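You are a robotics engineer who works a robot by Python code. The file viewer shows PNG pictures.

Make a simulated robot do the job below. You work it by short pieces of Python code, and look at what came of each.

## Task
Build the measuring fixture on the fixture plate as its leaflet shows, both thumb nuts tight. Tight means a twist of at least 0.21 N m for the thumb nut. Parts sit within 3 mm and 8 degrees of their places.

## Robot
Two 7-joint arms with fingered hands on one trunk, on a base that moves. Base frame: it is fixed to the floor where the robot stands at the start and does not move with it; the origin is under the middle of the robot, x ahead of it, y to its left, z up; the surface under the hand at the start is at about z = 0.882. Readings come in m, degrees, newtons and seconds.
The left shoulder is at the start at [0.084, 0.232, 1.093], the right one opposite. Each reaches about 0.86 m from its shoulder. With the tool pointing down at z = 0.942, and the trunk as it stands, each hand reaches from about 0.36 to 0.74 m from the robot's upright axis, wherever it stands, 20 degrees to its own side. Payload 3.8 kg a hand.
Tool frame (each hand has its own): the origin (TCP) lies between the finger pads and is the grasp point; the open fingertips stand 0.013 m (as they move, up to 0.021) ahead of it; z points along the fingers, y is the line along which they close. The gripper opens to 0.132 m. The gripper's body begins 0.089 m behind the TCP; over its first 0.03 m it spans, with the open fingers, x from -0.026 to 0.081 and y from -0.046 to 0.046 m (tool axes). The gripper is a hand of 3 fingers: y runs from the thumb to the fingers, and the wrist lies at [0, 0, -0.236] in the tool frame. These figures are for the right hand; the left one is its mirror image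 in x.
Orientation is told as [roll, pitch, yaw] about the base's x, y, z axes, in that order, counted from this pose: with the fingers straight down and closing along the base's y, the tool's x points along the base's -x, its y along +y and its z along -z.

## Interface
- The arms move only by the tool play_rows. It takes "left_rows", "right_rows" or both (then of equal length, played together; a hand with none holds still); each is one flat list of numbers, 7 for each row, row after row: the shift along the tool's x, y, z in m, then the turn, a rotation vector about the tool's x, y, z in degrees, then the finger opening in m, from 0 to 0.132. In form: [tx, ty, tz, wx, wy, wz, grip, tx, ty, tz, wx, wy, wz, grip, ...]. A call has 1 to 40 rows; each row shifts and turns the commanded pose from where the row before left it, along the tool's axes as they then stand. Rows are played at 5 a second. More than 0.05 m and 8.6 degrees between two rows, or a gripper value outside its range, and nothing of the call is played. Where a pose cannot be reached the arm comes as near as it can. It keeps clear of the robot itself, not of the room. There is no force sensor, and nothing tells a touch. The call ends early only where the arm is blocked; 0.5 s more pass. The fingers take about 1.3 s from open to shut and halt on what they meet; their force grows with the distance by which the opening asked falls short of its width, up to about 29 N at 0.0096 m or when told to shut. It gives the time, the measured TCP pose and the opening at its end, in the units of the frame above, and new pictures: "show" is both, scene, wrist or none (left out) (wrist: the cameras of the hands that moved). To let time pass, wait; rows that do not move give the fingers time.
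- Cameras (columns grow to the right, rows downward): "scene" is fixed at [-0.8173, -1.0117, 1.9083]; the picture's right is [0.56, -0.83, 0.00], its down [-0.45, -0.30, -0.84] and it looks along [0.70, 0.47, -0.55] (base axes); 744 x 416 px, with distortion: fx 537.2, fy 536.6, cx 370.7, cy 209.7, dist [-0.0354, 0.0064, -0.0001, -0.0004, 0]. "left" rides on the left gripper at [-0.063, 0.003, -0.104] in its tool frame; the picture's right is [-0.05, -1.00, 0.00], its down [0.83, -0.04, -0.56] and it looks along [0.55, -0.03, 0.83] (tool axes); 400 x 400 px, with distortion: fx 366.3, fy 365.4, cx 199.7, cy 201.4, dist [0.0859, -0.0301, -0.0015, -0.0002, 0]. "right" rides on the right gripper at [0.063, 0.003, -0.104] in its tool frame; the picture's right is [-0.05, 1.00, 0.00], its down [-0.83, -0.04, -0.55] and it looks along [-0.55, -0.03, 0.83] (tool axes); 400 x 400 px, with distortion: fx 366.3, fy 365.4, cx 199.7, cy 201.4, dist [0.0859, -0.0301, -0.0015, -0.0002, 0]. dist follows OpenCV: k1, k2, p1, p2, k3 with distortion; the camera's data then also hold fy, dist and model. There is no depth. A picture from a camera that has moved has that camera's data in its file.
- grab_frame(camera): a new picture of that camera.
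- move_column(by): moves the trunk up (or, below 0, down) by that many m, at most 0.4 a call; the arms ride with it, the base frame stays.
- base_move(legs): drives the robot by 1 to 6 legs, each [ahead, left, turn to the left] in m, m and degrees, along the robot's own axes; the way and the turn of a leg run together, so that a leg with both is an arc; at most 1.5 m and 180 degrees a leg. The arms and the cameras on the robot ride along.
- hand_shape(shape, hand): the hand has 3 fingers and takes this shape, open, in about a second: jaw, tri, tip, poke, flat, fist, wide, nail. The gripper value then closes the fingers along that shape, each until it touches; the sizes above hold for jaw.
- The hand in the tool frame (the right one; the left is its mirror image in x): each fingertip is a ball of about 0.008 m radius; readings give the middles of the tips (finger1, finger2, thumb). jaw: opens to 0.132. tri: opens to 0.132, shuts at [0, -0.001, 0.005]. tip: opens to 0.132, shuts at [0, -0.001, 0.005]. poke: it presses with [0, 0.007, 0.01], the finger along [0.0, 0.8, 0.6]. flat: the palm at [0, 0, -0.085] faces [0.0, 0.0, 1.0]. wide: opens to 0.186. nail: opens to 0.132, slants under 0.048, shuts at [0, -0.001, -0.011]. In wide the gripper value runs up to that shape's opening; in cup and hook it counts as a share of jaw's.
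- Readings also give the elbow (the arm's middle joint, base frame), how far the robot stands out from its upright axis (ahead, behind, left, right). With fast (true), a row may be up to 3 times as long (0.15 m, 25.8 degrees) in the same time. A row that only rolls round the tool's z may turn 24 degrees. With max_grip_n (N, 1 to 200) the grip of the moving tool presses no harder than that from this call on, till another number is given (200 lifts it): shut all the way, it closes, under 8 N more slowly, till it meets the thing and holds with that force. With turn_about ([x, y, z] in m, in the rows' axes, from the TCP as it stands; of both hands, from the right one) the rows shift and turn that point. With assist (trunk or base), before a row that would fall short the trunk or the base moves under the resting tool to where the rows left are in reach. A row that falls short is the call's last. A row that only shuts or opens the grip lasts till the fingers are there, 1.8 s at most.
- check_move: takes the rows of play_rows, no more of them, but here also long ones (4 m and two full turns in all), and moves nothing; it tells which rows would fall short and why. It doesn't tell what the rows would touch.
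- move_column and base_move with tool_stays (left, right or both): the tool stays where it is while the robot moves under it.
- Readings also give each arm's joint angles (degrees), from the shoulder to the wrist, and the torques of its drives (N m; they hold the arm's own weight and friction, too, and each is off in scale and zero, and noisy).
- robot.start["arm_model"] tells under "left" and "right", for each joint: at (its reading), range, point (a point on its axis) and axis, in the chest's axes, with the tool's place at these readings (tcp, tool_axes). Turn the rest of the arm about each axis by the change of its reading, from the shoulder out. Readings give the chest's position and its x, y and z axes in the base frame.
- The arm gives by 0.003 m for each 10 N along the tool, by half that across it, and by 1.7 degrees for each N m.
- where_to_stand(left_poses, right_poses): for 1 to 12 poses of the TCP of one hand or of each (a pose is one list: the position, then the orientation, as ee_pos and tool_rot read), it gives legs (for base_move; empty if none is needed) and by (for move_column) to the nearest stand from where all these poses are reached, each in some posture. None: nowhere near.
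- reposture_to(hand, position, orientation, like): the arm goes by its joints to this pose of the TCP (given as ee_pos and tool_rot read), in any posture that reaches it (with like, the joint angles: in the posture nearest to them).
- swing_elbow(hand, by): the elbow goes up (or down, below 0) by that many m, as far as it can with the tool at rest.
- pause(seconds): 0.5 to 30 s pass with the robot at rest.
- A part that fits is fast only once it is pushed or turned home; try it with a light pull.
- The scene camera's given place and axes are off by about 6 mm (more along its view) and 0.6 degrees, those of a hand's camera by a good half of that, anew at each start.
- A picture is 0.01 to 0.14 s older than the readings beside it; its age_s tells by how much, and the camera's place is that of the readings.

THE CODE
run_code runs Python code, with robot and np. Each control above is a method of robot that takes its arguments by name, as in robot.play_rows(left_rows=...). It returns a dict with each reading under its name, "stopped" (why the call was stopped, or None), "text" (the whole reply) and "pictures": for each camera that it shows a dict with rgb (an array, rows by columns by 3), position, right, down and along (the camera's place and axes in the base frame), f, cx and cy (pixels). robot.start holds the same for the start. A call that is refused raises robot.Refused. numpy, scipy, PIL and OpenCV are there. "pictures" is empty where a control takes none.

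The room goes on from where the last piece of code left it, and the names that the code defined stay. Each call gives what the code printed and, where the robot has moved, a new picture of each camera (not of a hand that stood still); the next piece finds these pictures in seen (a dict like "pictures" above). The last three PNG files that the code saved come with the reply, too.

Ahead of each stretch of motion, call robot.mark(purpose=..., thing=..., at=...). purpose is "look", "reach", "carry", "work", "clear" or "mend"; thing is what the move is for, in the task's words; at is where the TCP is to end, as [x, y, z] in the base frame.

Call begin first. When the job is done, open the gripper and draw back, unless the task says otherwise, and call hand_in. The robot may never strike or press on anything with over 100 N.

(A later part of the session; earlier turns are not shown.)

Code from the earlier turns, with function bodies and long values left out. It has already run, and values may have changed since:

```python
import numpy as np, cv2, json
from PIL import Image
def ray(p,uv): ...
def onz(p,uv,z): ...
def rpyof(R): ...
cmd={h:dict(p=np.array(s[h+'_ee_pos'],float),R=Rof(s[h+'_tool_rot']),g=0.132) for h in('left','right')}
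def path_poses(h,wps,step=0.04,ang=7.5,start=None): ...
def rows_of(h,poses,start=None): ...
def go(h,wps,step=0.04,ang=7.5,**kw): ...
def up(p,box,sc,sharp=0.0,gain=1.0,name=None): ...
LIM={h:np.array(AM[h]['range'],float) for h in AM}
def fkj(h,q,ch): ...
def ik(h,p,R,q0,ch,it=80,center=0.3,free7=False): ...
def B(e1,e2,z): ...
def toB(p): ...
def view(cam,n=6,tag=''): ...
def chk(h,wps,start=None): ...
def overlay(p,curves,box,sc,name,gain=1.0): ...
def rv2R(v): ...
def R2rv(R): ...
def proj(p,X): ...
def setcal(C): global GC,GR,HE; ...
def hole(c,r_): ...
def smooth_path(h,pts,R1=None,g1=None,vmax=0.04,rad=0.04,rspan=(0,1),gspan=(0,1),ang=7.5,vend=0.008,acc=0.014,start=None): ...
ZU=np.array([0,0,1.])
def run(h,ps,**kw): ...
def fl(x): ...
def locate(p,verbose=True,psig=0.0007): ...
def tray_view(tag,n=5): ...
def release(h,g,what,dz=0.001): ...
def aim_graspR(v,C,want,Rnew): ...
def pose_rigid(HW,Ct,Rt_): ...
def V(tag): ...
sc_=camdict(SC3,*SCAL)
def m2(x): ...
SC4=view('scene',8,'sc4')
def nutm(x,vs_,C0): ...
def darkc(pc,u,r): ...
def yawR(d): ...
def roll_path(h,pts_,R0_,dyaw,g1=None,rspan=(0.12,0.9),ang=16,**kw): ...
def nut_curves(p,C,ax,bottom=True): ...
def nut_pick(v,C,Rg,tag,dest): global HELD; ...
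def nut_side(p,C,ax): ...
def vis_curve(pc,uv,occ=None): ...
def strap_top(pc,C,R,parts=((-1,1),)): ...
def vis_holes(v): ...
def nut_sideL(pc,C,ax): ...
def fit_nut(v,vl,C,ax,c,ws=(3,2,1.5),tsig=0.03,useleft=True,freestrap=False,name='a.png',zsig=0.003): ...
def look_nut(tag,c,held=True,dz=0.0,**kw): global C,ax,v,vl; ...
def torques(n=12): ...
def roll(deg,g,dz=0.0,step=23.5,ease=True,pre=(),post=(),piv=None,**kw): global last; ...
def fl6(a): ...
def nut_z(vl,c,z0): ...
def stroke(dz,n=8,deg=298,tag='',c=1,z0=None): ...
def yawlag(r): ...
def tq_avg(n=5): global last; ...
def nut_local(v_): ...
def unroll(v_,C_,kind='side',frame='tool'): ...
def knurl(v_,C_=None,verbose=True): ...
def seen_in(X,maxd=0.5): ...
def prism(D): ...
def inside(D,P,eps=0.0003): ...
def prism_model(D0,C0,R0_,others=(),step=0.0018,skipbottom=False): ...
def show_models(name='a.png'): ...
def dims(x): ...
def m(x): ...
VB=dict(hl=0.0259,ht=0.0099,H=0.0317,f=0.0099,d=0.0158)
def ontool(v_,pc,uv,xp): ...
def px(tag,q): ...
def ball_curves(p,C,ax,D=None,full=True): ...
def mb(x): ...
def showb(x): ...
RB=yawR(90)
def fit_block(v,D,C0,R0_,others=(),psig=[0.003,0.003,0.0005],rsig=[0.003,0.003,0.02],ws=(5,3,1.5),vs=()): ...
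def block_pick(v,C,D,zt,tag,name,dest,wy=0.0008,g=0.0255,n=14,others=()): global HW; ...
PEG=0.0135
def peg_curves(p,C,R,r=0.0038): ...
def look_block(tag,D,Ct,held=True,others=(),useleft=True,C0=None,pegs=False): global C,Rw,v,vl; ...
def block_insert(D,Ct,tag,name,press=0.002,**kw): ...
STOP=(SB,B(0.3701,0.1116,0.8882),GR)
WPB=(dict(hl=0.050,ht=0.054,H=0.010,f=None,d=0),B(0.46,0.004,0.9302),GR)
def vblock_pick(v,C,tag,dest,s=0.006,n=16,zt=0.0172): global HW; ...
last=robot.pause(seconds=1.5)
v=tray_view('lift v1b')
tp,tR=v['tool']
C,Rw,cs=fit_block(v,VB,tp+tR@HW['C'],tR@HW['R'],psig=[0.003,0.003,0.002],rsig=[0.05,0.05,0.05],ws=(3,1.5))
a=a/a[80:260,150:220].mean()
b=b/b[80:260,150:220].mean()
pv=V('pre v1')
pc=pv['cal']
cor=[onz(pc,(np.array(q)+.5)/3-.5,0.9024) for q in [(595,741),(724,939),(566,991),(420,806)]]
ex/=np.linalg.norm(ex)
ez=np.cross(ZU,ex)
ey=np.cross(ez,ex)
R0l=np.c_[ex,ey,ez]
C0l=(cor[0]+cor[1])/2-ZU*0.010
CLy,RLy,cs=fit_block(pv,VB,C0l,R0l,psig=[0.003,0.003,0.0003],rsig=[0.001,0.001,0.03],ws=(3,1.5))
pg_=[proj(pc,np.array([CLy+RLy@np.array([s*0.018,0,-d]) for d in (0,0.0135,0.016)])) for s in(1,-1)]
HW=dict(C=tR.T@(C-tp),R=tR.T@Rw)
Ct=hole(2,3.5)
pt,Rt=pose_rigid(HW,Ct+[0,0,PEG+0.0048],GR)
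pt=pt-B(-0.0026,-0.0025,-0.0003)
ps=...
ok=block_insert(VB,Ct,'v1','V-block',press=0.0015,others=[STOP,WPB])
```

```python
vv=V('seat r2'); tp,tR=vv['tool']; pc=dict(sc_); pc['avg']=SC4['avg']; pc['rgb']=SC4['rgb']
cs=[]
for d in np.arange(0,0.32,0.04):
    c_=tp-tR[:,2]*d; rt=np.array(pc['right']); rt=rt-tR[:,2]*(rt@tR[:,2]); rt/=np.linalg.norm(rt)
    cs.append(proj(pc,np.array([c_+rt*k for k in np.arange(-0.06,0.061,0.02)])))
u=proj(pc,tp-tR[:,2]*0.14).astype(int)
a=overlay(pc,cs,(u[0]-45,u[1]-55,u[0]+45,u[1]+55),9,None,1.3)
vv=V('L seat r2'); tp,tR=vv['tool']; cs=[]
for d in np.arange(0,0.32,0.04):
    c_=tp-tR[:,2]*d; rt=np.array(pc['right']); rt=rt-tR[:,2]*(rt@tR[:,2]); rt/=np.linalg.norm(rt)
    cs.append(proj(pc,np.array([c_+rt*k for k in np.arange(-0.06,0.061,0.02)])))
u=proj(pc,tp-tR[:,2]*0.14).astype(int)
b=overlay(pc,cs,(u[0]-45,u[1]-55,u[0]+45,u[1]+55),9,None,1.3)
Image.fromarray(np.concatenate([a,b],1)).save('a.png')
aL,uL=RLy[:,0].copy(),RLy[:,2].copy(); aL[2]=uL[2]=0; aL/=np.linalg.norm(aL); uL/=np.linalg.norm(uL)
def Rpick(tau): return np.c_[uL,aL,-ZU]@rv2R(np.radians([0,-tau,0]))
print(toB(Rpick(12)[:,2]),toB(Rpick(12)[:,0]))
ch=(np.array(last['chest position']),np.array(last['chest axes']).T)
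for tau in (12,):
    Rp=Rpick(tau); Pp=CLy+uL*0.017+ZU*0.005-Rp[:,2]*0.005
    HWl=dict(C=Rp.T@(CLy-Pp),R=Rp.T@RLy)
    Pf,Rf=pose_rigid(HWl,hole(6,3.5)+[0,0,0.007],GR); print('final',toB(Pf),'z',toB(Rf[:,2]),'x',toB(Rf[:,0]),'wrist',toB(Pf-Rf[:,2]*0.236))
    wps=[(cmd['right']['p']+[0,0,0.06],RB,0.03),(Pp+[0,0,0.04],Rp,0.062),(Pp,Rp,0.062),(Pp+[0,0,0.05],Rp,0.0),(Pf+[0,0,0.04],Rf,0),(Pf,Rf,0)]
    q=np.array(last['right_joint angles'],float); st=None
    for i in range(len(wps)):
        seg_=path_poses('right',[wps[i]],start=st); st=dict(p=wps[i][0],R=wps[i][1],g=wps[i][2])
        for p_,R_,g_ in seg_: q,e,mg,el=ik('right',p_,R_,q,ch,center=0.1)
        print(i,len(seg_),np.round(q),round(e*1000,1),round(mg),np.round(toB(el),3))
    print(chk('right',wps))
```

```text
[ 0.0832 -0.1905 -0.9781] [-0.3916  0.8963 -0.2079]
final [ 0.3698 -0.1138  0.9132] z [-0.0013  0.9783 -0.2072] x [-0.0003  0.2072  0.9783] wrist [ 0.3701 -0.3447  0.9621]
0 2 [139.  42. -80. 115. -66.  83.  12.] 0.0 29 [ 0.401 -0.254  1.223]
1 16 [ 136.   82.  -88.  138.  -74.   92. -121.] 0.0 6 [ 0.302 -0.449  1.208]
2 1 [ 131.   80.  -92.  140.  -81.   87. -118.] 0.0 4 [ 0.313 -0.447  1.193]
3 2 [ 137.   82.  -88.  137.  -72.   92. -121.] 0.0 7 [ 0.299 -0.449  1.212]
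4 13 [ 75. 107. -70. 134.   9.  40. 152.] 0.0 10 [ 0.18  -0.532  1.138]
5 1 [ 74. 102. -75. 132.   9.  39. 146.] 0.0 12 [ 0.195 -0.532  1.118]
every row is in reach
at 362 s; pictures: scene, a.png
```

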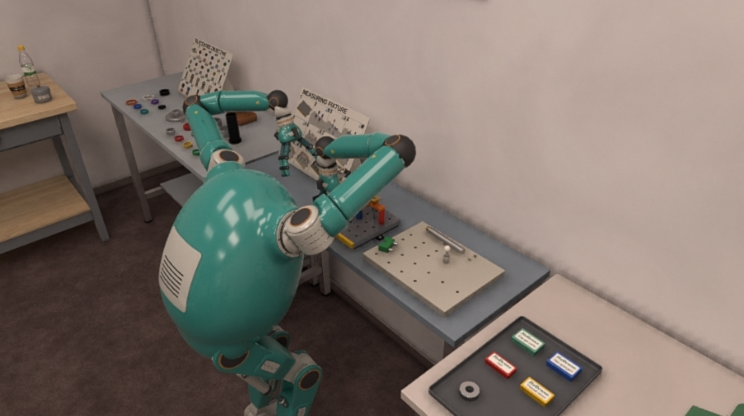

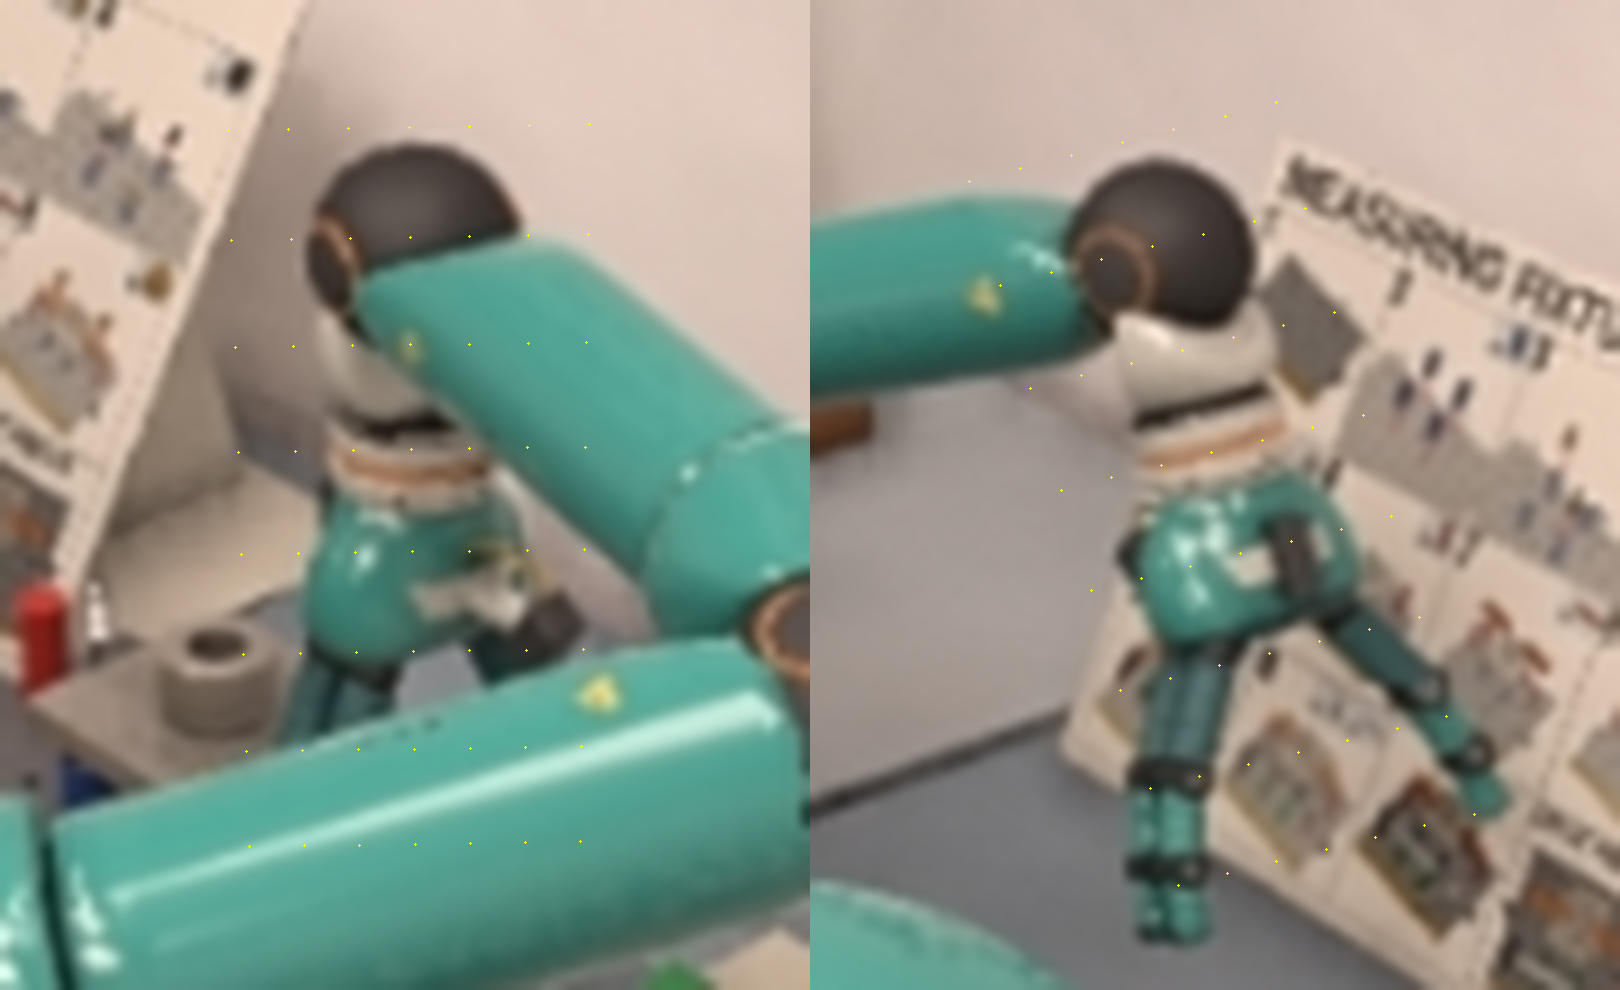

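```python
print(LIM['right'])
tau=8
Rp=Rpick(tau); Pp=CLy+uL*0.017+ZU*0.0035-Rp[:,2]*0.005
HWl=dict(C=Rp.T@(CLy-Pp),R=Rp.T@RLy)
Pf,Rf=pose_rigid(HWl,hole(6,3.5)+[0,0,0.007],GR)
def sweep(P,R,q0,ch,n=60,st=4.0):
    out=[]
    for sg in(1,-1):
        q=np.array(q0,float); prev=None
        for k in range(n):
            P_,R_,J,pts_=fkj('right',q,ch); nv=np.linalg.svd(J)[2][-1]
            if prev is None: nv=nv*sg*np.sign(nv[2])
            elif nv@prev<0: nv=-nv
            prev=nv; q=q+nv*st
            for it in range(3):
                P_,R_,J,pts_=fkj('right',q,ch); e=np.r_[P-P_,R2rv(R@R_.T)]; q=q+np.degrees(np.linalg.pinv(J)@e)
            out.append((sg*(k+1),q.copy(),toB(pts_[3])))
    return sorted(out,key=lambda o:o[0])
q,e,mg,el=ik('right',Pf,Rf,[74,102,-75,132,9,39,146],ch,center=0,free7=True)
q[6]-=360
for k,q_,el in sweep(Pf,Rf,q,ch,n=50)[::5]: print(k,np.round(q_),np.round(el,3),'margin',round(np.minimum(q_-LIM['right'][:,0],LIM['right'][:,1]-q_).min()))
```

```text
[[ -66.  170.]
 [ -23.  147.]
 [-147.  147.]
 [   2.  144.]
 [-164.  164.]
 [-115.  115.]
 [-172.  172.]]
-50 [ 148.   45. -190.  128.   69.   89. -278.] [ 0.382 -0.3    1.241] margin -106
-45 [ 149.   57. -184.  128.   63.   77. -272.] [ 0.355 -0.36   1.244] margin -100
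-40 [ 150.   69. -178.  128.   55.   66. -265.] [ 0.323 -0.413  1.233] margin -93
-35 [ 148.   80. -170.  128.   47.   57. -257.] [ 0.291 -0.455  1.213] margin -85
-30 [ 143.   88. -160.  128.   38.   51. -248.] [ 0.263 -0.485  1.188] margin -76
-25 [ 134.   94. -147.  129.   30.   47. -241.] [ 0.243 -0.503  1.167] margin -69
-20 [ 123.   98. -134.  130.   25.   45. -235.] [ 0.229 -0.513  1.15 ] margin -63
-15 [ 110.  100. -119.  130.   21.   43. -231.] [ 0.22  -0.52   1.137] margin -59
-10 [  97.  101. -105.  130.   18.   42. -227.] [ 0.213 -0.525  1.127] margin -55
-5 [  84.  101.  -90.  130.   16.   42. -224.] [ 0.206 -0.528  1.118] margin -52
1 [  69.  100.  -72.  130.   13.   41. -219.] [ 0.199 -0.532  1.106] margin -47
6 [  56.   99.  -58.  130.    9.   40. -215.] [ 0.192 -0.536  1.094] margin -43
11 [  44.   97.  -44.  129.    4.   40. -210.] [ 0.184 -0.539  1.079] margin -38
16 [  34.   94.  -31.  129.   -3.   40. -203.] [ 0.173 -0.542  1.057] margin -31
21 [  26.   88.  -20.  128.  -13.   41. -193.] [ 0.16  -0.543  1.028] margin -21
26 [  22.   81.  -12.  128.  -24.   43. -182.] [ 0.147 -0.54   0.991] margin -10
31 [  20.   73.   -5.  128.  -35.   48. -171.] [ 0.133 -0.529  0.949] margin 1
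36 [  19.   63.    1.  128.  -46.   55. -160.] [ 0.123 -0.509  0.902] margin 12
41 [  20.   52.    7.  128.  -55.   64. -152.] [ 0.117 -0.476  0.853] margin 16
46 [  22.   40.   13.  128.  -63.   75. -145.] [ 0.118 -0.431  0.809] margin 16
at 362 s; pictures: none, as the robot has not moved
```

```python
release('right',0.030,'V-block',dz=0.0015)
VB2=(VB,B(0.37,0.040,0.8882),GR)
Rp=Rpick(8)@rv2R(np.radians([-0.6,0,0])); G0=CLy+uL*0.0163; G0[2]=0.8824+0.0125
Pp=G0-Rp[:,2]*0.005
robot.mark(purpose='mend',thing='V-block',at=fl(Pp))
OFFm=B(-1.1e-3,-1.9e-3,0.0008)+rv2R(ZU*np.radians(203.6))@B(-0.85e-3,0.85e-3,0)
tg=Pp+[0,0,0.026]-OFFm; p0=cmd['right']['p']
ps=smooth_path('right',[np.r_[p0[:2],0.985],np.r_[tg[:2],0.985],tg],Rp,0.063,rad=0.035,rspan=(0.14,0.95),gspan=(0.45,0.85),ang=8.3)
print(len(ps)); print(np.round([toB(p[0]) for p in ps],3)[:8])
run('right',ps)
v=tray_view('pre lying')
C,Rw,cs=fit_block(v,VB,CLy,RLy,psig=[0.003,0.003,0.0005],rsig=[0.002,0.002,0.03])
overlay(v['cal'],[c[1] for c in cs],(0,0,400,400),2.5,'a.png',1.3);
```

```text
right t 363.4 pos [0.3621, -0.0602, 0.9058] rot [1.2, 0.7, 164.6] err mm [-1.6 -1.9  1.5] deg [-0.1 -0.   0. ] open 0.029 
   q [139.8, 39.7, -90.5, 118.4, -70.5, 73.5, 13.5] tq [12.67, 4.18, 5.34, -2.14, 0.05, 0.07, 0.01]
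19
[[ 0.366  0.042  0.912]
 [ 0.366  0.042  0.932]
 [ 0.366  0.042  0.953]
 [ 0.366  0.037  0.972]
 [ 0.368  0.021  0.983]
 [ 0.37   0.001  0.985]
 [ 0.372 -0.02   0.985]
 [ 0.373 -0.04   0.985]]
right t 367.5 pos [0.3183, -0.3019, 0.926] rot [0.6, -8.1, -81.8] err mm [-0.5 -1.3  0.9] deg [-0.1 -0.   0.3] open 0.0619 
   q [118.6, 83.3, -72.7, 138.4, -76.7, 93.5, -121.8] tq [9.17, 2.91, 4.78, -1.72, -0.09, 0.02, 0.04]
pre lying marks 6 rms 0.19 tool [ 0.3887 -0.2058  0.9264] true-read [ 1.  -0.9  0.4] true-cmd [ 0.59 -2.44  1.37] [-0.09 -0.04  0.29] sd [0.17 0.23 0.36]
   tips [[0.0125, 0.0392, 0.0055], [-0.0125, 0.0391, 0.0055], [-0.0004, -0.04, 0.0034]]
ref [ 0.3954 -0.2217  0.8921] rot about e1,e2,z [-88.02 -18.5   18.66] fit 0.25 183
in tool [-12.3  -0.7  36.4]
at 367 s; pictures: scene, right, a.png
```

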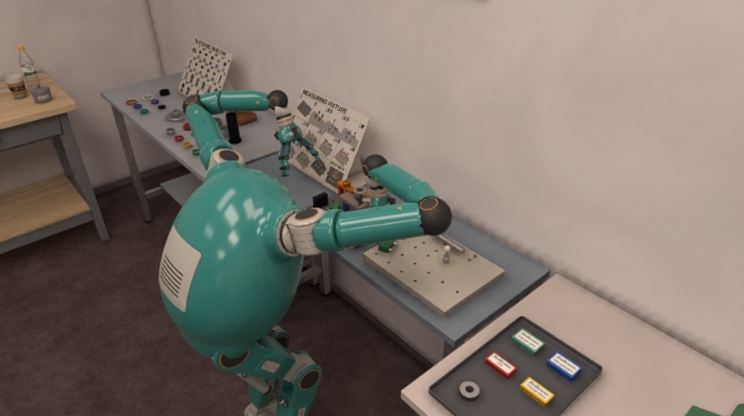

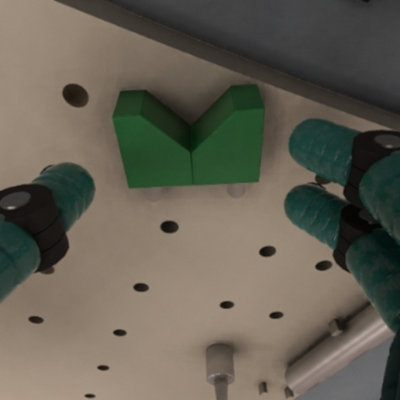

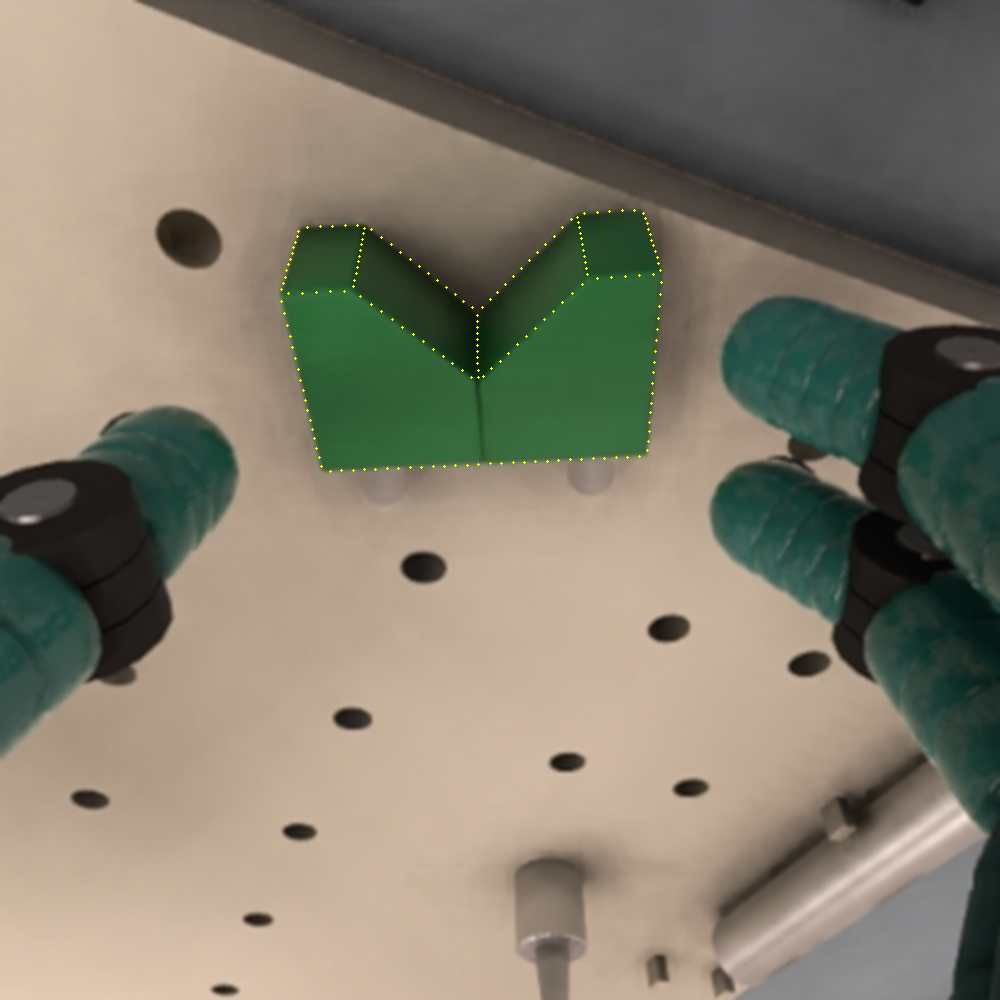

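```python
CLy,RLy=C.copy(),Rw.copy()
Rp=Rpick(8)@rv2R(np.radians([-1.2,0,0])); G0=CLy+uL*0.0160; G0[2]=0.8824+0.0122
pg=aim_graspR(v,G0,[0,-0.0006,0.005],Rp)
go('right',[(pg+[0,0,0.017],Rp,0.063,1),(pg+[0,0,0.006],Rp,0.063,1),(pg,Rp,0.063,1),(None,None,0.0,1),(None,None,0.0,1)],max_grip_n=14)
print(last['right_fingertips'])
v=tray_view('grip lying'); C,Rw,cs=fit_block(v,VB,CLy,RLy,psig=[0.003,0.003,0.0005],rsig=[0.01,0.01,0.03]); tp,tR=v['tool']
HW=dict(C=tR.T@(C-tp),R=tR.T@Rw)
def tips_on_block(v):
    return np.round([(HW['R'].T@(t-HW['C']))*1000 for t in v['tips']],1).tolist()
print('tips in block (along, across, up)',tips_on_block(v))
p0=cmd['right']['p'].copy()
go('right',[(p0+[0,0,0.007],None,None,1),(p0+[0,0,0.015],None,None,1)])
v=tray_view('lift lying'); tp,tR=v['tool']
C,Rw,cs=fit_block(v,VB,tp+tR@HW['C'],tR@HW['R'],psig=0.002,rsig=0.05); HW=dict(C=tR.T@(C-tp),R=tR.T@Rw)
print('tips in block (along, across, up)',tips_on_block(v))
overlay(v['cal'],[c[1] for c in cs],(0,0,400,400),2.5,'a.png',1.3);
```

```text
right t 369.7 pos [0.3183, -0.303, 0.8989] rot [1.1, -7.9, -82.0] err mm [-0.8 -1.8  0.7] deg [0.1 0.1 0.1] open 0.0468 
   q [114.8, 83.1, -74.0, 140.1, -81.7, 90.8, -120.6] tq [9.18, 2.96, 5.12, -1.52, -0.02, 0.12, 0.0]
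[[0.0116, 0.0324, 0.005], [-0.0125, 0.0322, 0.0039], [-0.0004, -0.0328, 0.0036]]
grip lying marks 6 rms 0.21 tool [ 0.3884 -0.2065  0.8995] true-read [ 0.2 -0.5  0.2] true-cmd [-0.23 -2.72  1.28] [0.04 0.12 0.1 ] sd [0.14 0.23 0.3 ]
   tips [[0.0116, 0.0324, 0.005], [-0.0125, 0.0322, 0.0039], [-0.0004, -0.0328, 0.0036]]
ref [ 0.395  -0.2226  0.8918] rot about e1,e2,z [-87.5  -18.54  19.13] fit 0.18 142
in tool [-16.2  -0.6  10. ]
tips in block (along, across, up) [[33.1, -1.3, 28.1], [32.7, -6.2, 4.5], [-32.2, -3.2, 16.7]]
right t 370.5 pos [0.3172, -0.3025, 0.9139] rot [1.1, -7.9, -82.0] err mm [-1.9 -1.3  0.7] deg [0.1 0.1 0.1] open 0.0468 
   q [116.4, 83.5, -72.5, 139.5, -79.0, 92.2, -121.2] tq [9.98, 3.25, 5.21, -1.65, 0.01, 0.18, 0.07]
lift lying marks 5 rms 0.23 tool [ 0.3882 -0.2062  0.9146] true-read [ 1.1 -1.   0.4] true-cmd [-0.41 -2.44  1.44] [0.08 0.08 0.13] sd [0.18 0.25 0.39]
   tips [[0.0116, 0.0324, 0.005], [-0.0125, 0.0322, 0.0039], [-0.0004, -0.0328, 0.0036]]
ref [ 0.3947 -0.2223  0.907 ] rot about e1,e2,z [-87.54 -18.62  19.11] fit 0.15 141
in tool [-16.1  -0.8   9.9]
tips in block (along, across, up) [[33.2, -1.3, 28.1], [32.8, -6.1, 4.4], [-32.1, -3.1, 16.6]]
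at 370 s; pictures: scene, right, a.png
```

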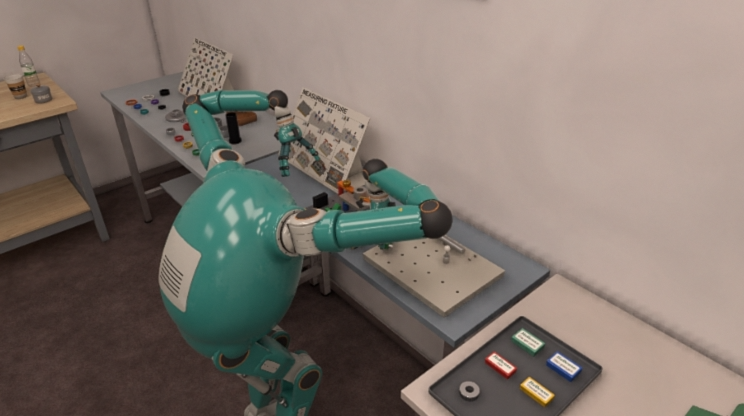

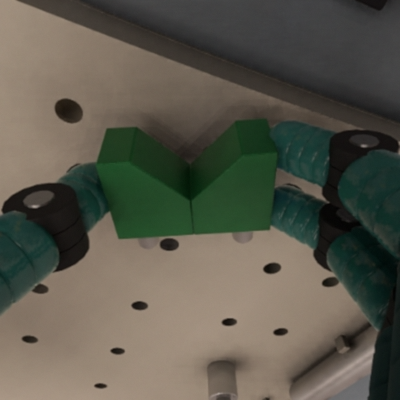

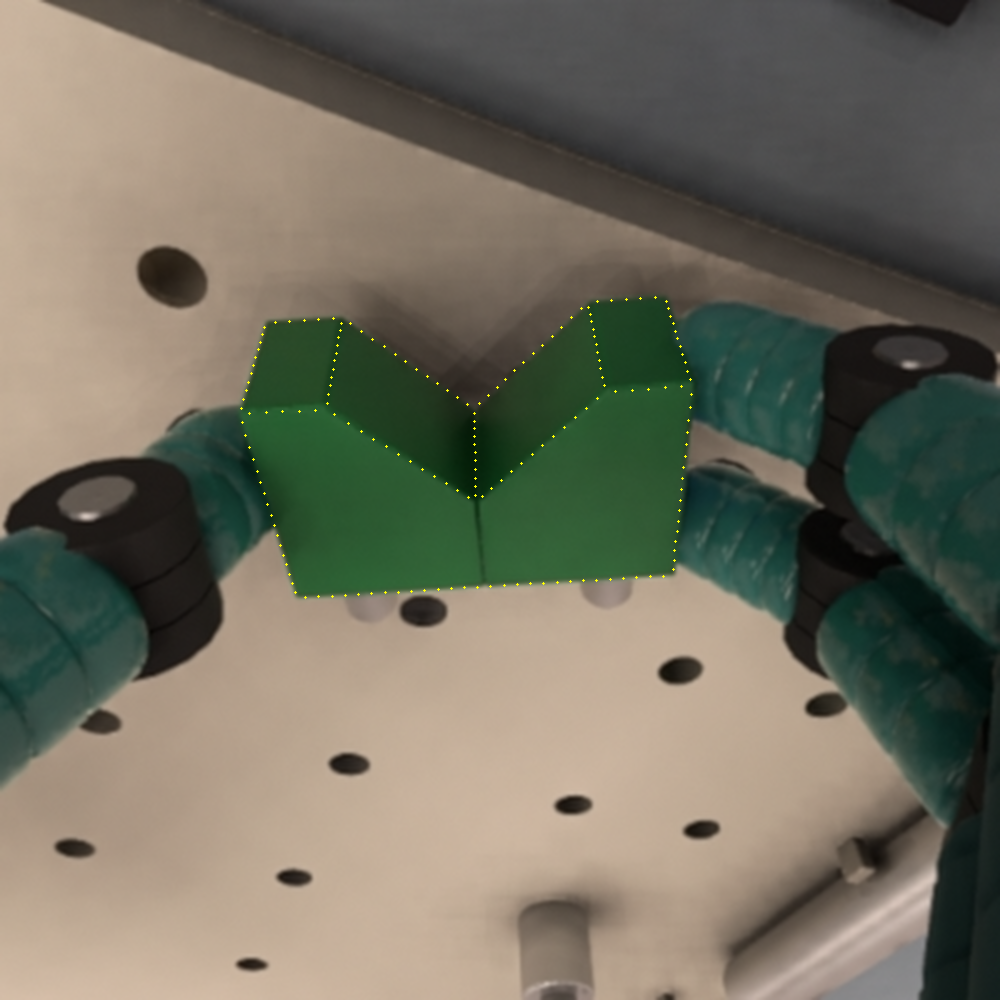

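```python
Cs6=hole(6,3.5)
Pf,Rf=pose_rigid(HW,Cs6+[0,0,PEG+0.008],GR); Pf=Pf-B(-0.001,-0.002,0)
Rv=np.c_[uL,aL,-ZU]; Pa=B(0.385,-0.205,0.958)
ps1=path_poses('right',[(cmd['right']['p']+[0,0,0.014],None,None,1),(Pa,Rv,None,3)])
ROLL=258
Rb_=Rv@rv2R(np.radians([0,0,ROLL]))
st=dict(p=Pa,R=Rb_,g=0.0)
ps3=smooth_path('right',[Pf+[0,0,0.028],Pf],Rf,None,rad=0.03,rspan=(0,0.9),ang=7.5,start=st,vend=0.005)
ps2=[(Pa,Rv@rv2R(np.radians([0,0,ROLL*k/12])),0.0) for k in range(1,13)]
ch=(np.array(last['chest position']),np.array(last['chest axes']).T)
KP=np.array([[x_,y_,z_] for x_ in(-0.028,0.081) for y_ in(-0.046,0.046) for z_ in(-0.089,-0.125)]+[[x_,y_,-0.043] for x_ in(-0.022,0.022) for y_ in(-0.074,0.072)])
q=np.array(last['right_joint angles'],float)
for i,(p_,R_,g_) in enumerate(ps1+ps2+ps3):
    q,e,mg,el=ik('right',p_,R_,q,ch,center=0.1,free7=True)
    K=np.array([toB(k) for k in p_+KP@R_.T]); pegs=[p_+R_@(HW['C']+HW['R']@np.array([s*0.018,0,-0.014])) for s in(1,-1)]
    if i>=len(ps1)+len(ps2)-1 or i%4==0: print(i,np.round(q),round(e*1000,1),'low',np.round(K[np.argmin(K[:,2])],3),'wrist',np.round(toB(p_-R_[:,2]*0.236),3),'elbow',np.round(toB(el),2),'peg z',round(min(p[2] for p in pegs),3))
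allp=ps1+ps2+ps3; print(len(allp))
print(robot.check_move(right_rows=rows_of('right',allp))['text'].split('\n')[0])
```

```text
0 [ 123.   84.  -77.  139.  -77.   91. -122.] 0.0 low [ 0.309 -0.209  0.965] wrist [ 0.371 -0.176  1.161] elbow [ 0.3  -0.47  1.18] peg z 0.919
4 [ 128.   90.  -79.  135.  -67.   88. -110.] 0.0 low [ 0.312 -0.23   1.001] wrist [ 0.385 -0.205  1.194] elbow [ 0.27 -0.48  1.19] peg z 0.945
8 [129.  90. -81. 135. -67.  88. -24.] 0.0 low [ 0.355 -0.134  1.001] wrist [ 0.385 -0.205  1.194] elbow [ 0.27 -0.48  1.19] peg z 0.945
12 [130.  90. -81. 135. -66.  88.  62.] 0.0 low [ 0.454 -0.17   1.001] wrist [ 0.385 -0.205  1.194] elbow [ 0.27 -0.48  1.19] peg z 0.945
15 [130.  90. -81. 135. -66.  88. 127.] 0.0 low [ 0.446 -0.252  1.001] wrist [ 0.385 -0.205  1.194] elbow [ 0.27 -0.48  1.19] peg z 0.945
16 [128.  89. -81. 132. -63.  88. 129.] 0.0 low [ 0.444 -0.254  0.995] wrist [ 0.401 -0.21   1.193] elbow [ 0.27 -0.48  1.19] peg z 0.944
17 [127.  89. -81. 128. -59.  87. 131.] 0.0 low [ 0.44  -0.255  0.987] wrist [ 0.417 -0.216  1.19 ] elbow [ 0.27 -0.48  1.19] peg z 0.941
18 [125.  89. -82. 126. -55.  86. 133.] 0.0 low [ 0.435 -0.256  0.98 ] wrist [ 0.432 -0.225  1.186] elbow [ 0.28 -0.48  1.18] peg z 0.938
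19 [124.  89. -82. 123. -52.  85. 136.] 0.0 low [ 0.43  -0.256  0.973] wrist [ 0.445 -0.234  1.179] elbow [ 0.28 -0.48  1.18] peg z 0.935
20 [122.  89. -82. 121. -48.  84. 138.] 0.0 low [ 0.423 -0.256  0.966] wrist [ 0.457 -0.244  1.171] elbow [ 0.28 -0.48  1.17] peg z 0.932
21 [120.  90. -82. 119. -44.  82. 140.] 0.0 low [ 0.415 -0.254  0.96 ] wrist [ 0.466 -0.255  1.161] elbow [ 0.28 -0.49  1.17] peg z 0.93
22 [118.  90. -82. 118. -41.  81. 142.] 0.0 low [ 0.406 -0.251  0.953] wrist [ 0.472 -0.266  1.15 ] elbow [ 0.27 -0.49  1.16] peg z 0.927
23 [115.  91. -82. 117. -37.  78. 145.] 0.0 low [ 0.397 -0.248  0.948] wrist [ 0.476 -0.278  1.138] elbow [ 0.27 -0.49  1.16] peg z 0.925
24 [112.  92. -82. 117. -34.  76. 147.] 0.0 low [ 0.387 -0.243  0.943] wrist [ 0.477 -0.289  1.124] elbow [ 0.26 -0.5   1.15] peg z 0.923
25 [110.  93. -81. 117. -30.  73. 149.] 0.0 low [ 0.377 -0.237  0.939] wrist [ 0.476 -0.299  1.11 ] elbow [ 0.26 -0.5   1.15] peg z 0.922
26 [107.  94. -81. 118. -26.  70. 150.] 0.0 low [ 0.366 -0.23   0.936] wrist [ 0.472 -0.309  1.096] elbow [ 0.25 -0.51  1.14] peg z 0.921
27 [104.  96. -80. 119. -22.  67. 152.] 0.0 low [ 0.356 -0.222  0.933] wrist [ 0.466 -0.318  1.081] elbow [ 0.24 -0.51  1.14] peg z 0.92
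28 [100.  97. -80. 120. -19.  63. 153.] 0.0 low [ 0.345 -0.214  0.931] wrist [ 0.457 -0.326  1.066] elbow [ 0.24 -0.51  1.14] peg z 0.919
29 [ 97.  99. -80. 122. -14.  59. 153.] 0.0 low [ 0.335 -0.204  0.93 ] wrist [ 0.446 -0.332  1.051] elbow [ 0.23 -0.52  1.14] peg z 0.918
30 [ 94. 100. -80. 124. -10.  55. 153.] 0.0 low [ 0.326 -0.193  0.929] wrist [ 0.432 -0.337  1.035] elbow [ 0.22 -0.52  1.13] peg z 0.917
31 [ 90. 101. -79. 126.  -5.  50. 152.] 0.0 low [ 0.317 -0.182  0.928] wrist [ 0.417 -0.34   1.02 ] elbow [ 0.21 -0.52  1.13] peg z 0.916
32 [ 86. 102. -79. 129.   1.  46. 150.] 0.0 low [ 0.308 -0.172  0.927] wrist [ 0.4   -0.341  1.004] elbow [ 0.2  -0.53  1.13] peg z 0.913
33 [ 82. 103. -79. 131.   8.  42. 147.] 0.0 low [ 0.301 -0.161  0.925] wrist [ 0.382 -0.342  0.988] elbow [ 0.2  -0.53  1.13] peg z 0.91
34 [ 78. 104. -78. 133.  15.  39. 143.] 0.0 low [ 0.442 -0.157  0.922] wrist [ 0.366 -0.343  0.974] elbow [ 0.19 -0.53  1.13] peg z 0.906
35 [ 76. 103. -77. 133.  14.  39. 142.] 0.0 low [ 0.442 -0.157  0.917] wrist [ 0.366 -0.342  0.969] elbow [ 0.19 -0.53  1.12] peg z 0.901
36 [ 74. 102. -76. 133.  14.  39. 141.] 0.0 low [ 0.442 -0.157  0.912] wrist [ 0.366 -0.342  0.964] elbow [ 0.2  -0.53  1.12] peg z 0.896
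37
every row is in reach
at 370 s; pictures: scene
```

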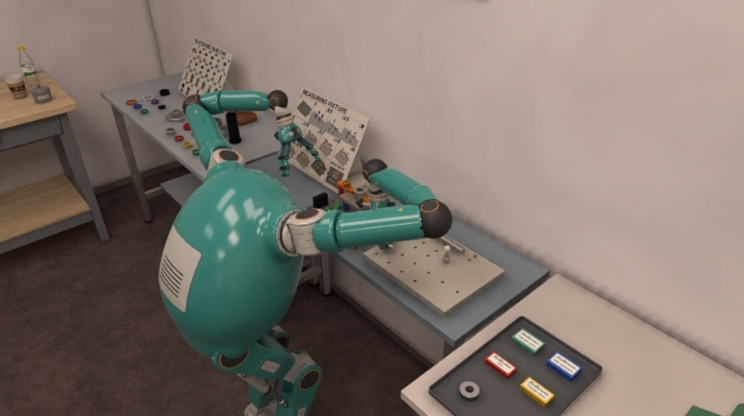

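```python
robot.mark(purpose='mend',thing='V-block',at=fl(Pf-[0,0,0.015]))
run('right',ps1)
r=roll(ROLL,0.0,piv=np.zeros(3),step=21)
if r and not r['stopped'] and r['right_opening']>0.04:
    ps3=smooth_path('right',[Pf+[0,0,0.028],Pf],Rf,None,rad=0.03,rspan=(0,0.9),ang=8.0,vend=0.005)
    run('right',ps3)
    print(last['right_elbow'],last['right_opening'])
    look_block('hover lying',VB,Cs6,others=[STOP,WPB,VB2],pegs=True)
```

```text
right t 371.8 pos [0.3145, -0.3025, 0.9588] rot [0.0, -0.2, -82.1] err mm [-0.8 -1.1  0.8] deg [-0.2 -0.  -0. ] open 0.0468 
   q [118.2, 88.9, -67.1, 134.3, -67.1, 92.5, -129.6] tq [9.15, 1.79, 4.97, -2.01, 0.01, 0.04, 0.05]
right t 375.1 pos [0.3141, -0.3025, 0.9586] rot [0.0, 0.1, 19.9] err mm [-1.2 -1.1  0.6] deg [-0.   0.1 -0. ] open 0.0468 
   q [135.0, 90.3, -87.0, 134.4, -65.8, 86.6, 125.8] tq [8.26, -0.16, 5.09, -2.43, -0.01, 0.01, 0.0]
right t 379.4 pos [0.328, -0.2075, 0.928] rot [-1.9, 81.1, -108.7] err mm [-0.1 -2.   0.8] deg [0.1 0.1 0.1] open 0.0468 
   q [98.1, 102.9, -102.2, 132.8, 17.2, 39.9, 137.2] tq [6.56, 4.6, 4.67, 1.67, 0.6, 0.64, -0.04]
[0.0548, -0.5623, 1.1367] 0.0468
hover lying marks 2 rms 0.27 tool [ 0.371  -0.1113  0.9278] true-read [-0.3 -0.8 -0.9] true-cmd [-0.38 -2.08  0.69] [0.   0.07 0.15] sd [0.26 0.41 0.33]
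ref [ 0.3704 -0.1043  0.9106] rot about e1,e2,z [-0.19  0.35  0.45] fit 0.25 310
in tool [-15.9  -0.7   9.6] base err [ 0.61 -0.38 22.47] peg tips err [array([ 0.53, -0.29,  8.86]), array([ 0.53, -0.57,  9.08])]
at 379 s; pictures: scene, right, a.png
```

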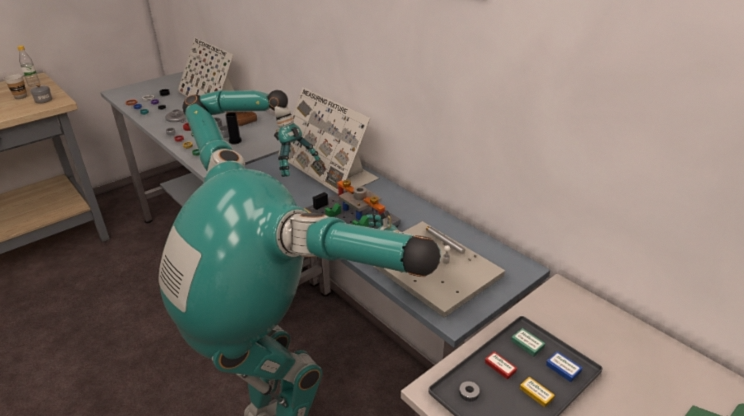

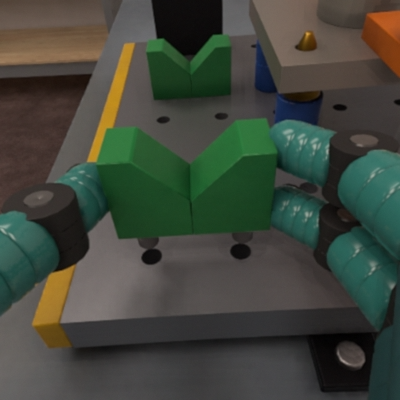

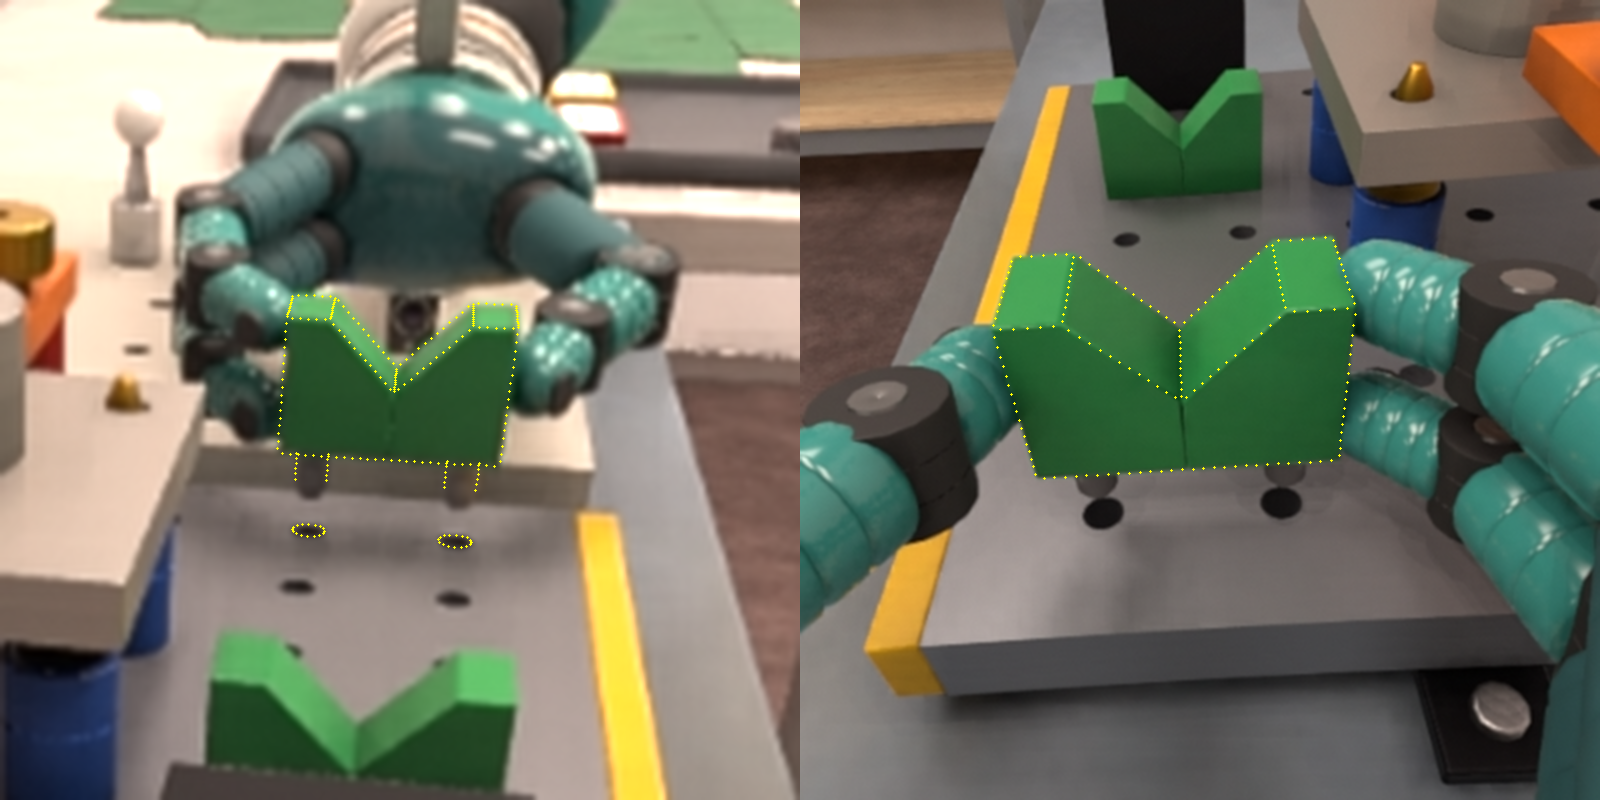

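```python
vl=locate(view('left',16,'L palm'),verbose=False); pc=vl['cal']; tp,tR=v['tool']
u=proj(pc,tp-tR[:,2]*0.08).astype(int); box=(u[0]-45,u[1]-45,u[0]+45,min(400,u[1]+45))
cs=[proj(pc,np.array([tp-tR[:,2]*d+tR[:,0]*x_+tR[:,1]*0.02 for x_ in np.arange(-0.07,0.001,0.01)])) for d in (0.12,)]
a=overlay(pc,cs,box,11,None,1.2)[::-1,::-1]
Image.fromarray(a).save('a.png')
S=view('scene',12,'sc6'); Image.fromarray(up(S,(340,190,460,290),9,0.5,1.2)).save('b.png')
x_=V('L lift v2'); u=proj(x_['cal'],V('lift v2')['tool'][0]+[0,0,0.07]).astype(int); Image.fromarray(up(x_,(u[0]-60,max(0,u[1]-60),u[0]+60,400),7,0.4,1.2)[::-1,::-1]).save('c.png')
```

```text
at 379 s; pictures: a.png, b.png, c.png
```

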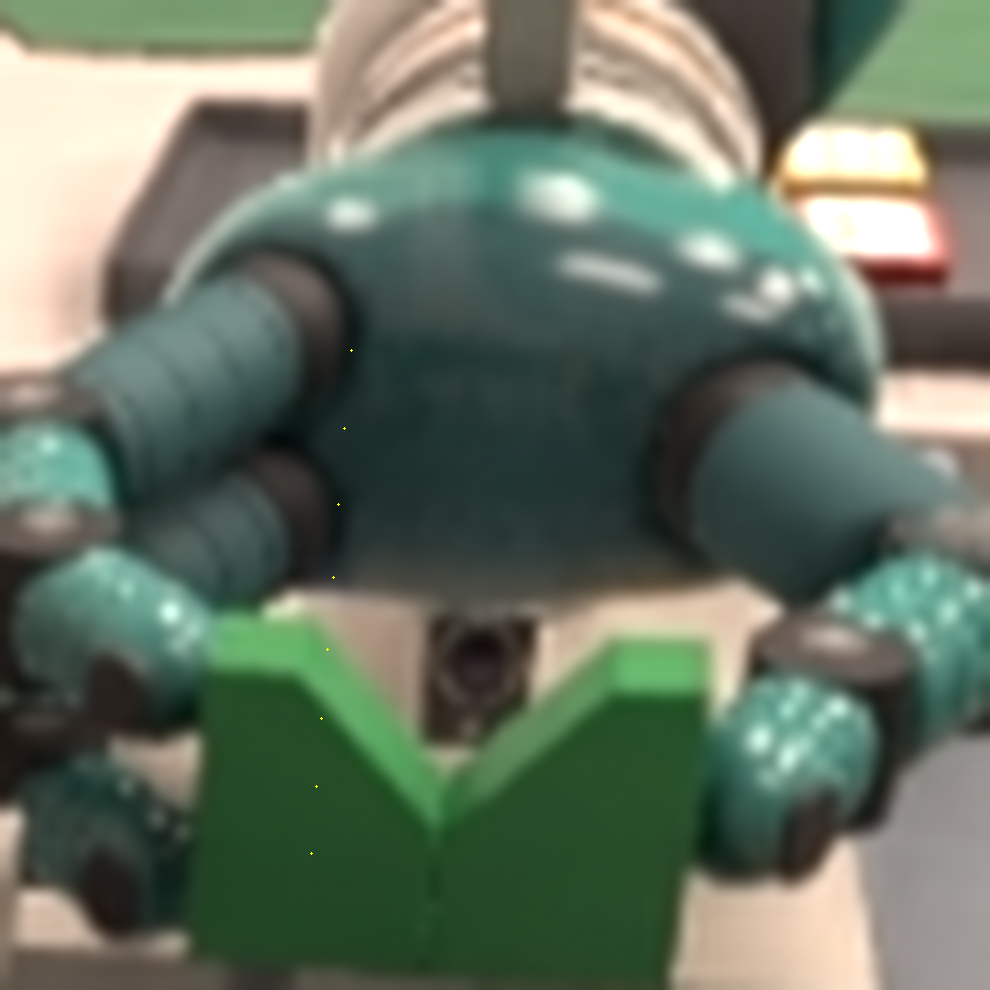

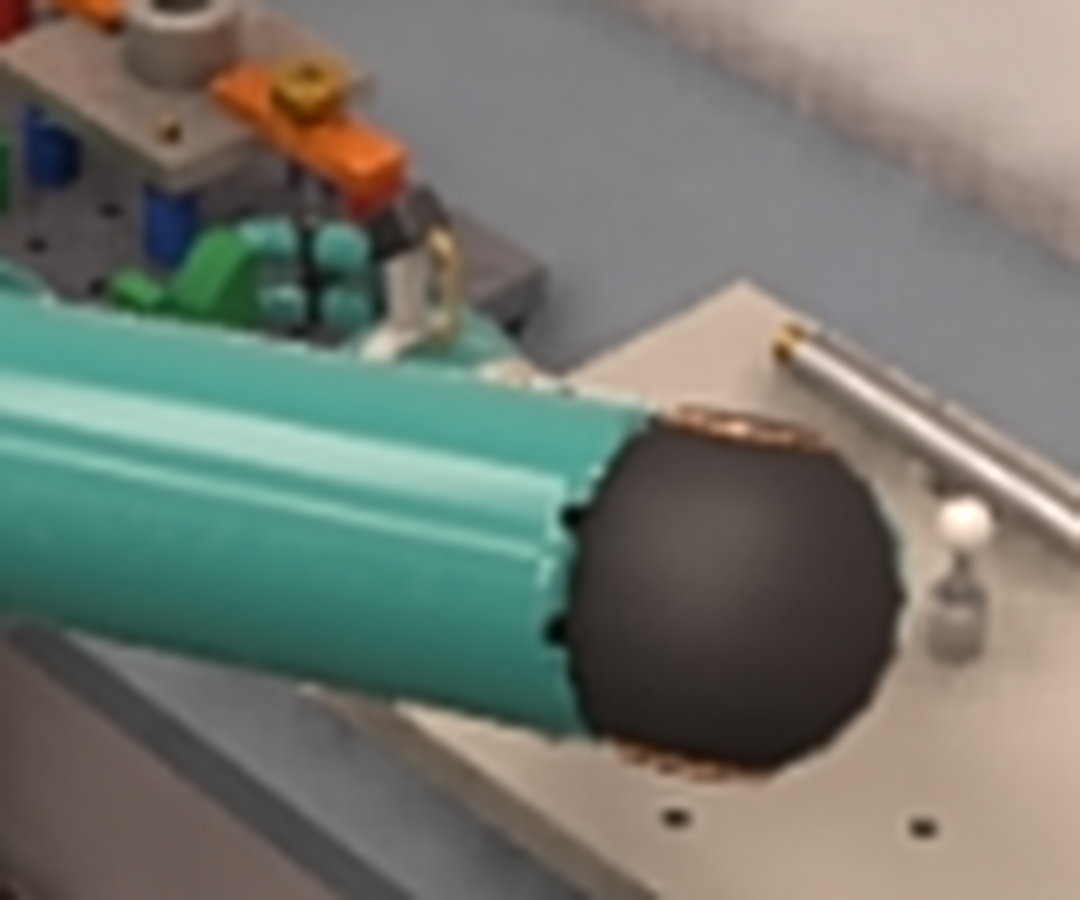

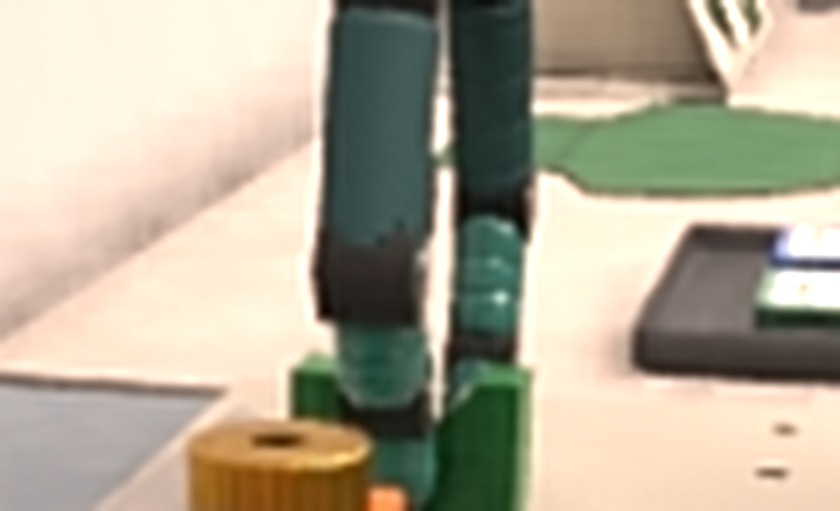

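```python
pcS=dict(sc_); pcS['avg']=S['avg']; pcS['rgb']=S['rgb']; tl,Rl_=vl['tool']
u=proj(pcS,tl-Rl_[:,2]*0.12).astype(int); box=(u[0]-22,u[1]-22,u[0]+22,u[1]+22)
a=up(pcS,box,20,0.5,1.2).copy()
for x_,col in ((0.03,(255,255,0)),(0.055,(255,0,0))):
    for d in np.arange(0.09,0.161,0.01):
        c_=((proj(pcS,tl+Rl_@np.array([x_,0,-d]))-box[:2])+.5)*20-.5; cv2.circle(a,(int(c_[0]),int(c_[1])),5 if abs(d-0.12)<1e-6 else 3,col,-1)
Image.fromarray(a).save('a.png')
u=proj(pc,tp-tR[:,2]*0.08).astype(int)
for nm,q in (('bottom',(475,742)),('lens',(478,662)),('top',(480,617))):
    uv=np.array([u[0]-45,u[1]-45])+(989-np.array(q)+.5)/11-.5; d_=tR.T@ray(pc,uv)[0]; o=tR.T@(pc['position']-tp)
    print(nm,[(np.round((o+d_*(-d-o[2])/d_[2])*1000,1).tolist(),round((tp+tR@(o+d_*(-d-o[2])/d_[2]))[2],4)) for d in (0.10,0.12,0.14)])
```

```text
bottom [([-42.8, -1.7, -100.0], np.float64(0.9011)), ([-52.1, -1.3, -120.0], np.float64(0.8951)), ([-61.4, -1.0, -140.0], np.float64(0.889))]
lens [([-31.8, -1.0, -100.0], np.float64(0.912)), ([-40.7, -0.6, -120.0], np.float64(0.9063)), ([-49.5, -0.2, -140.0], np.float64(0.9007))]
top [([-25.8, -0.6, -100.0], np.float64(0.9179)), ([-34.4, -0.2, -120.0], np.float64(0.9125)), ([-43.0, 0.2, -140.0], np.float64(0.9071))]
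at 379 s; pictures: a.png
```

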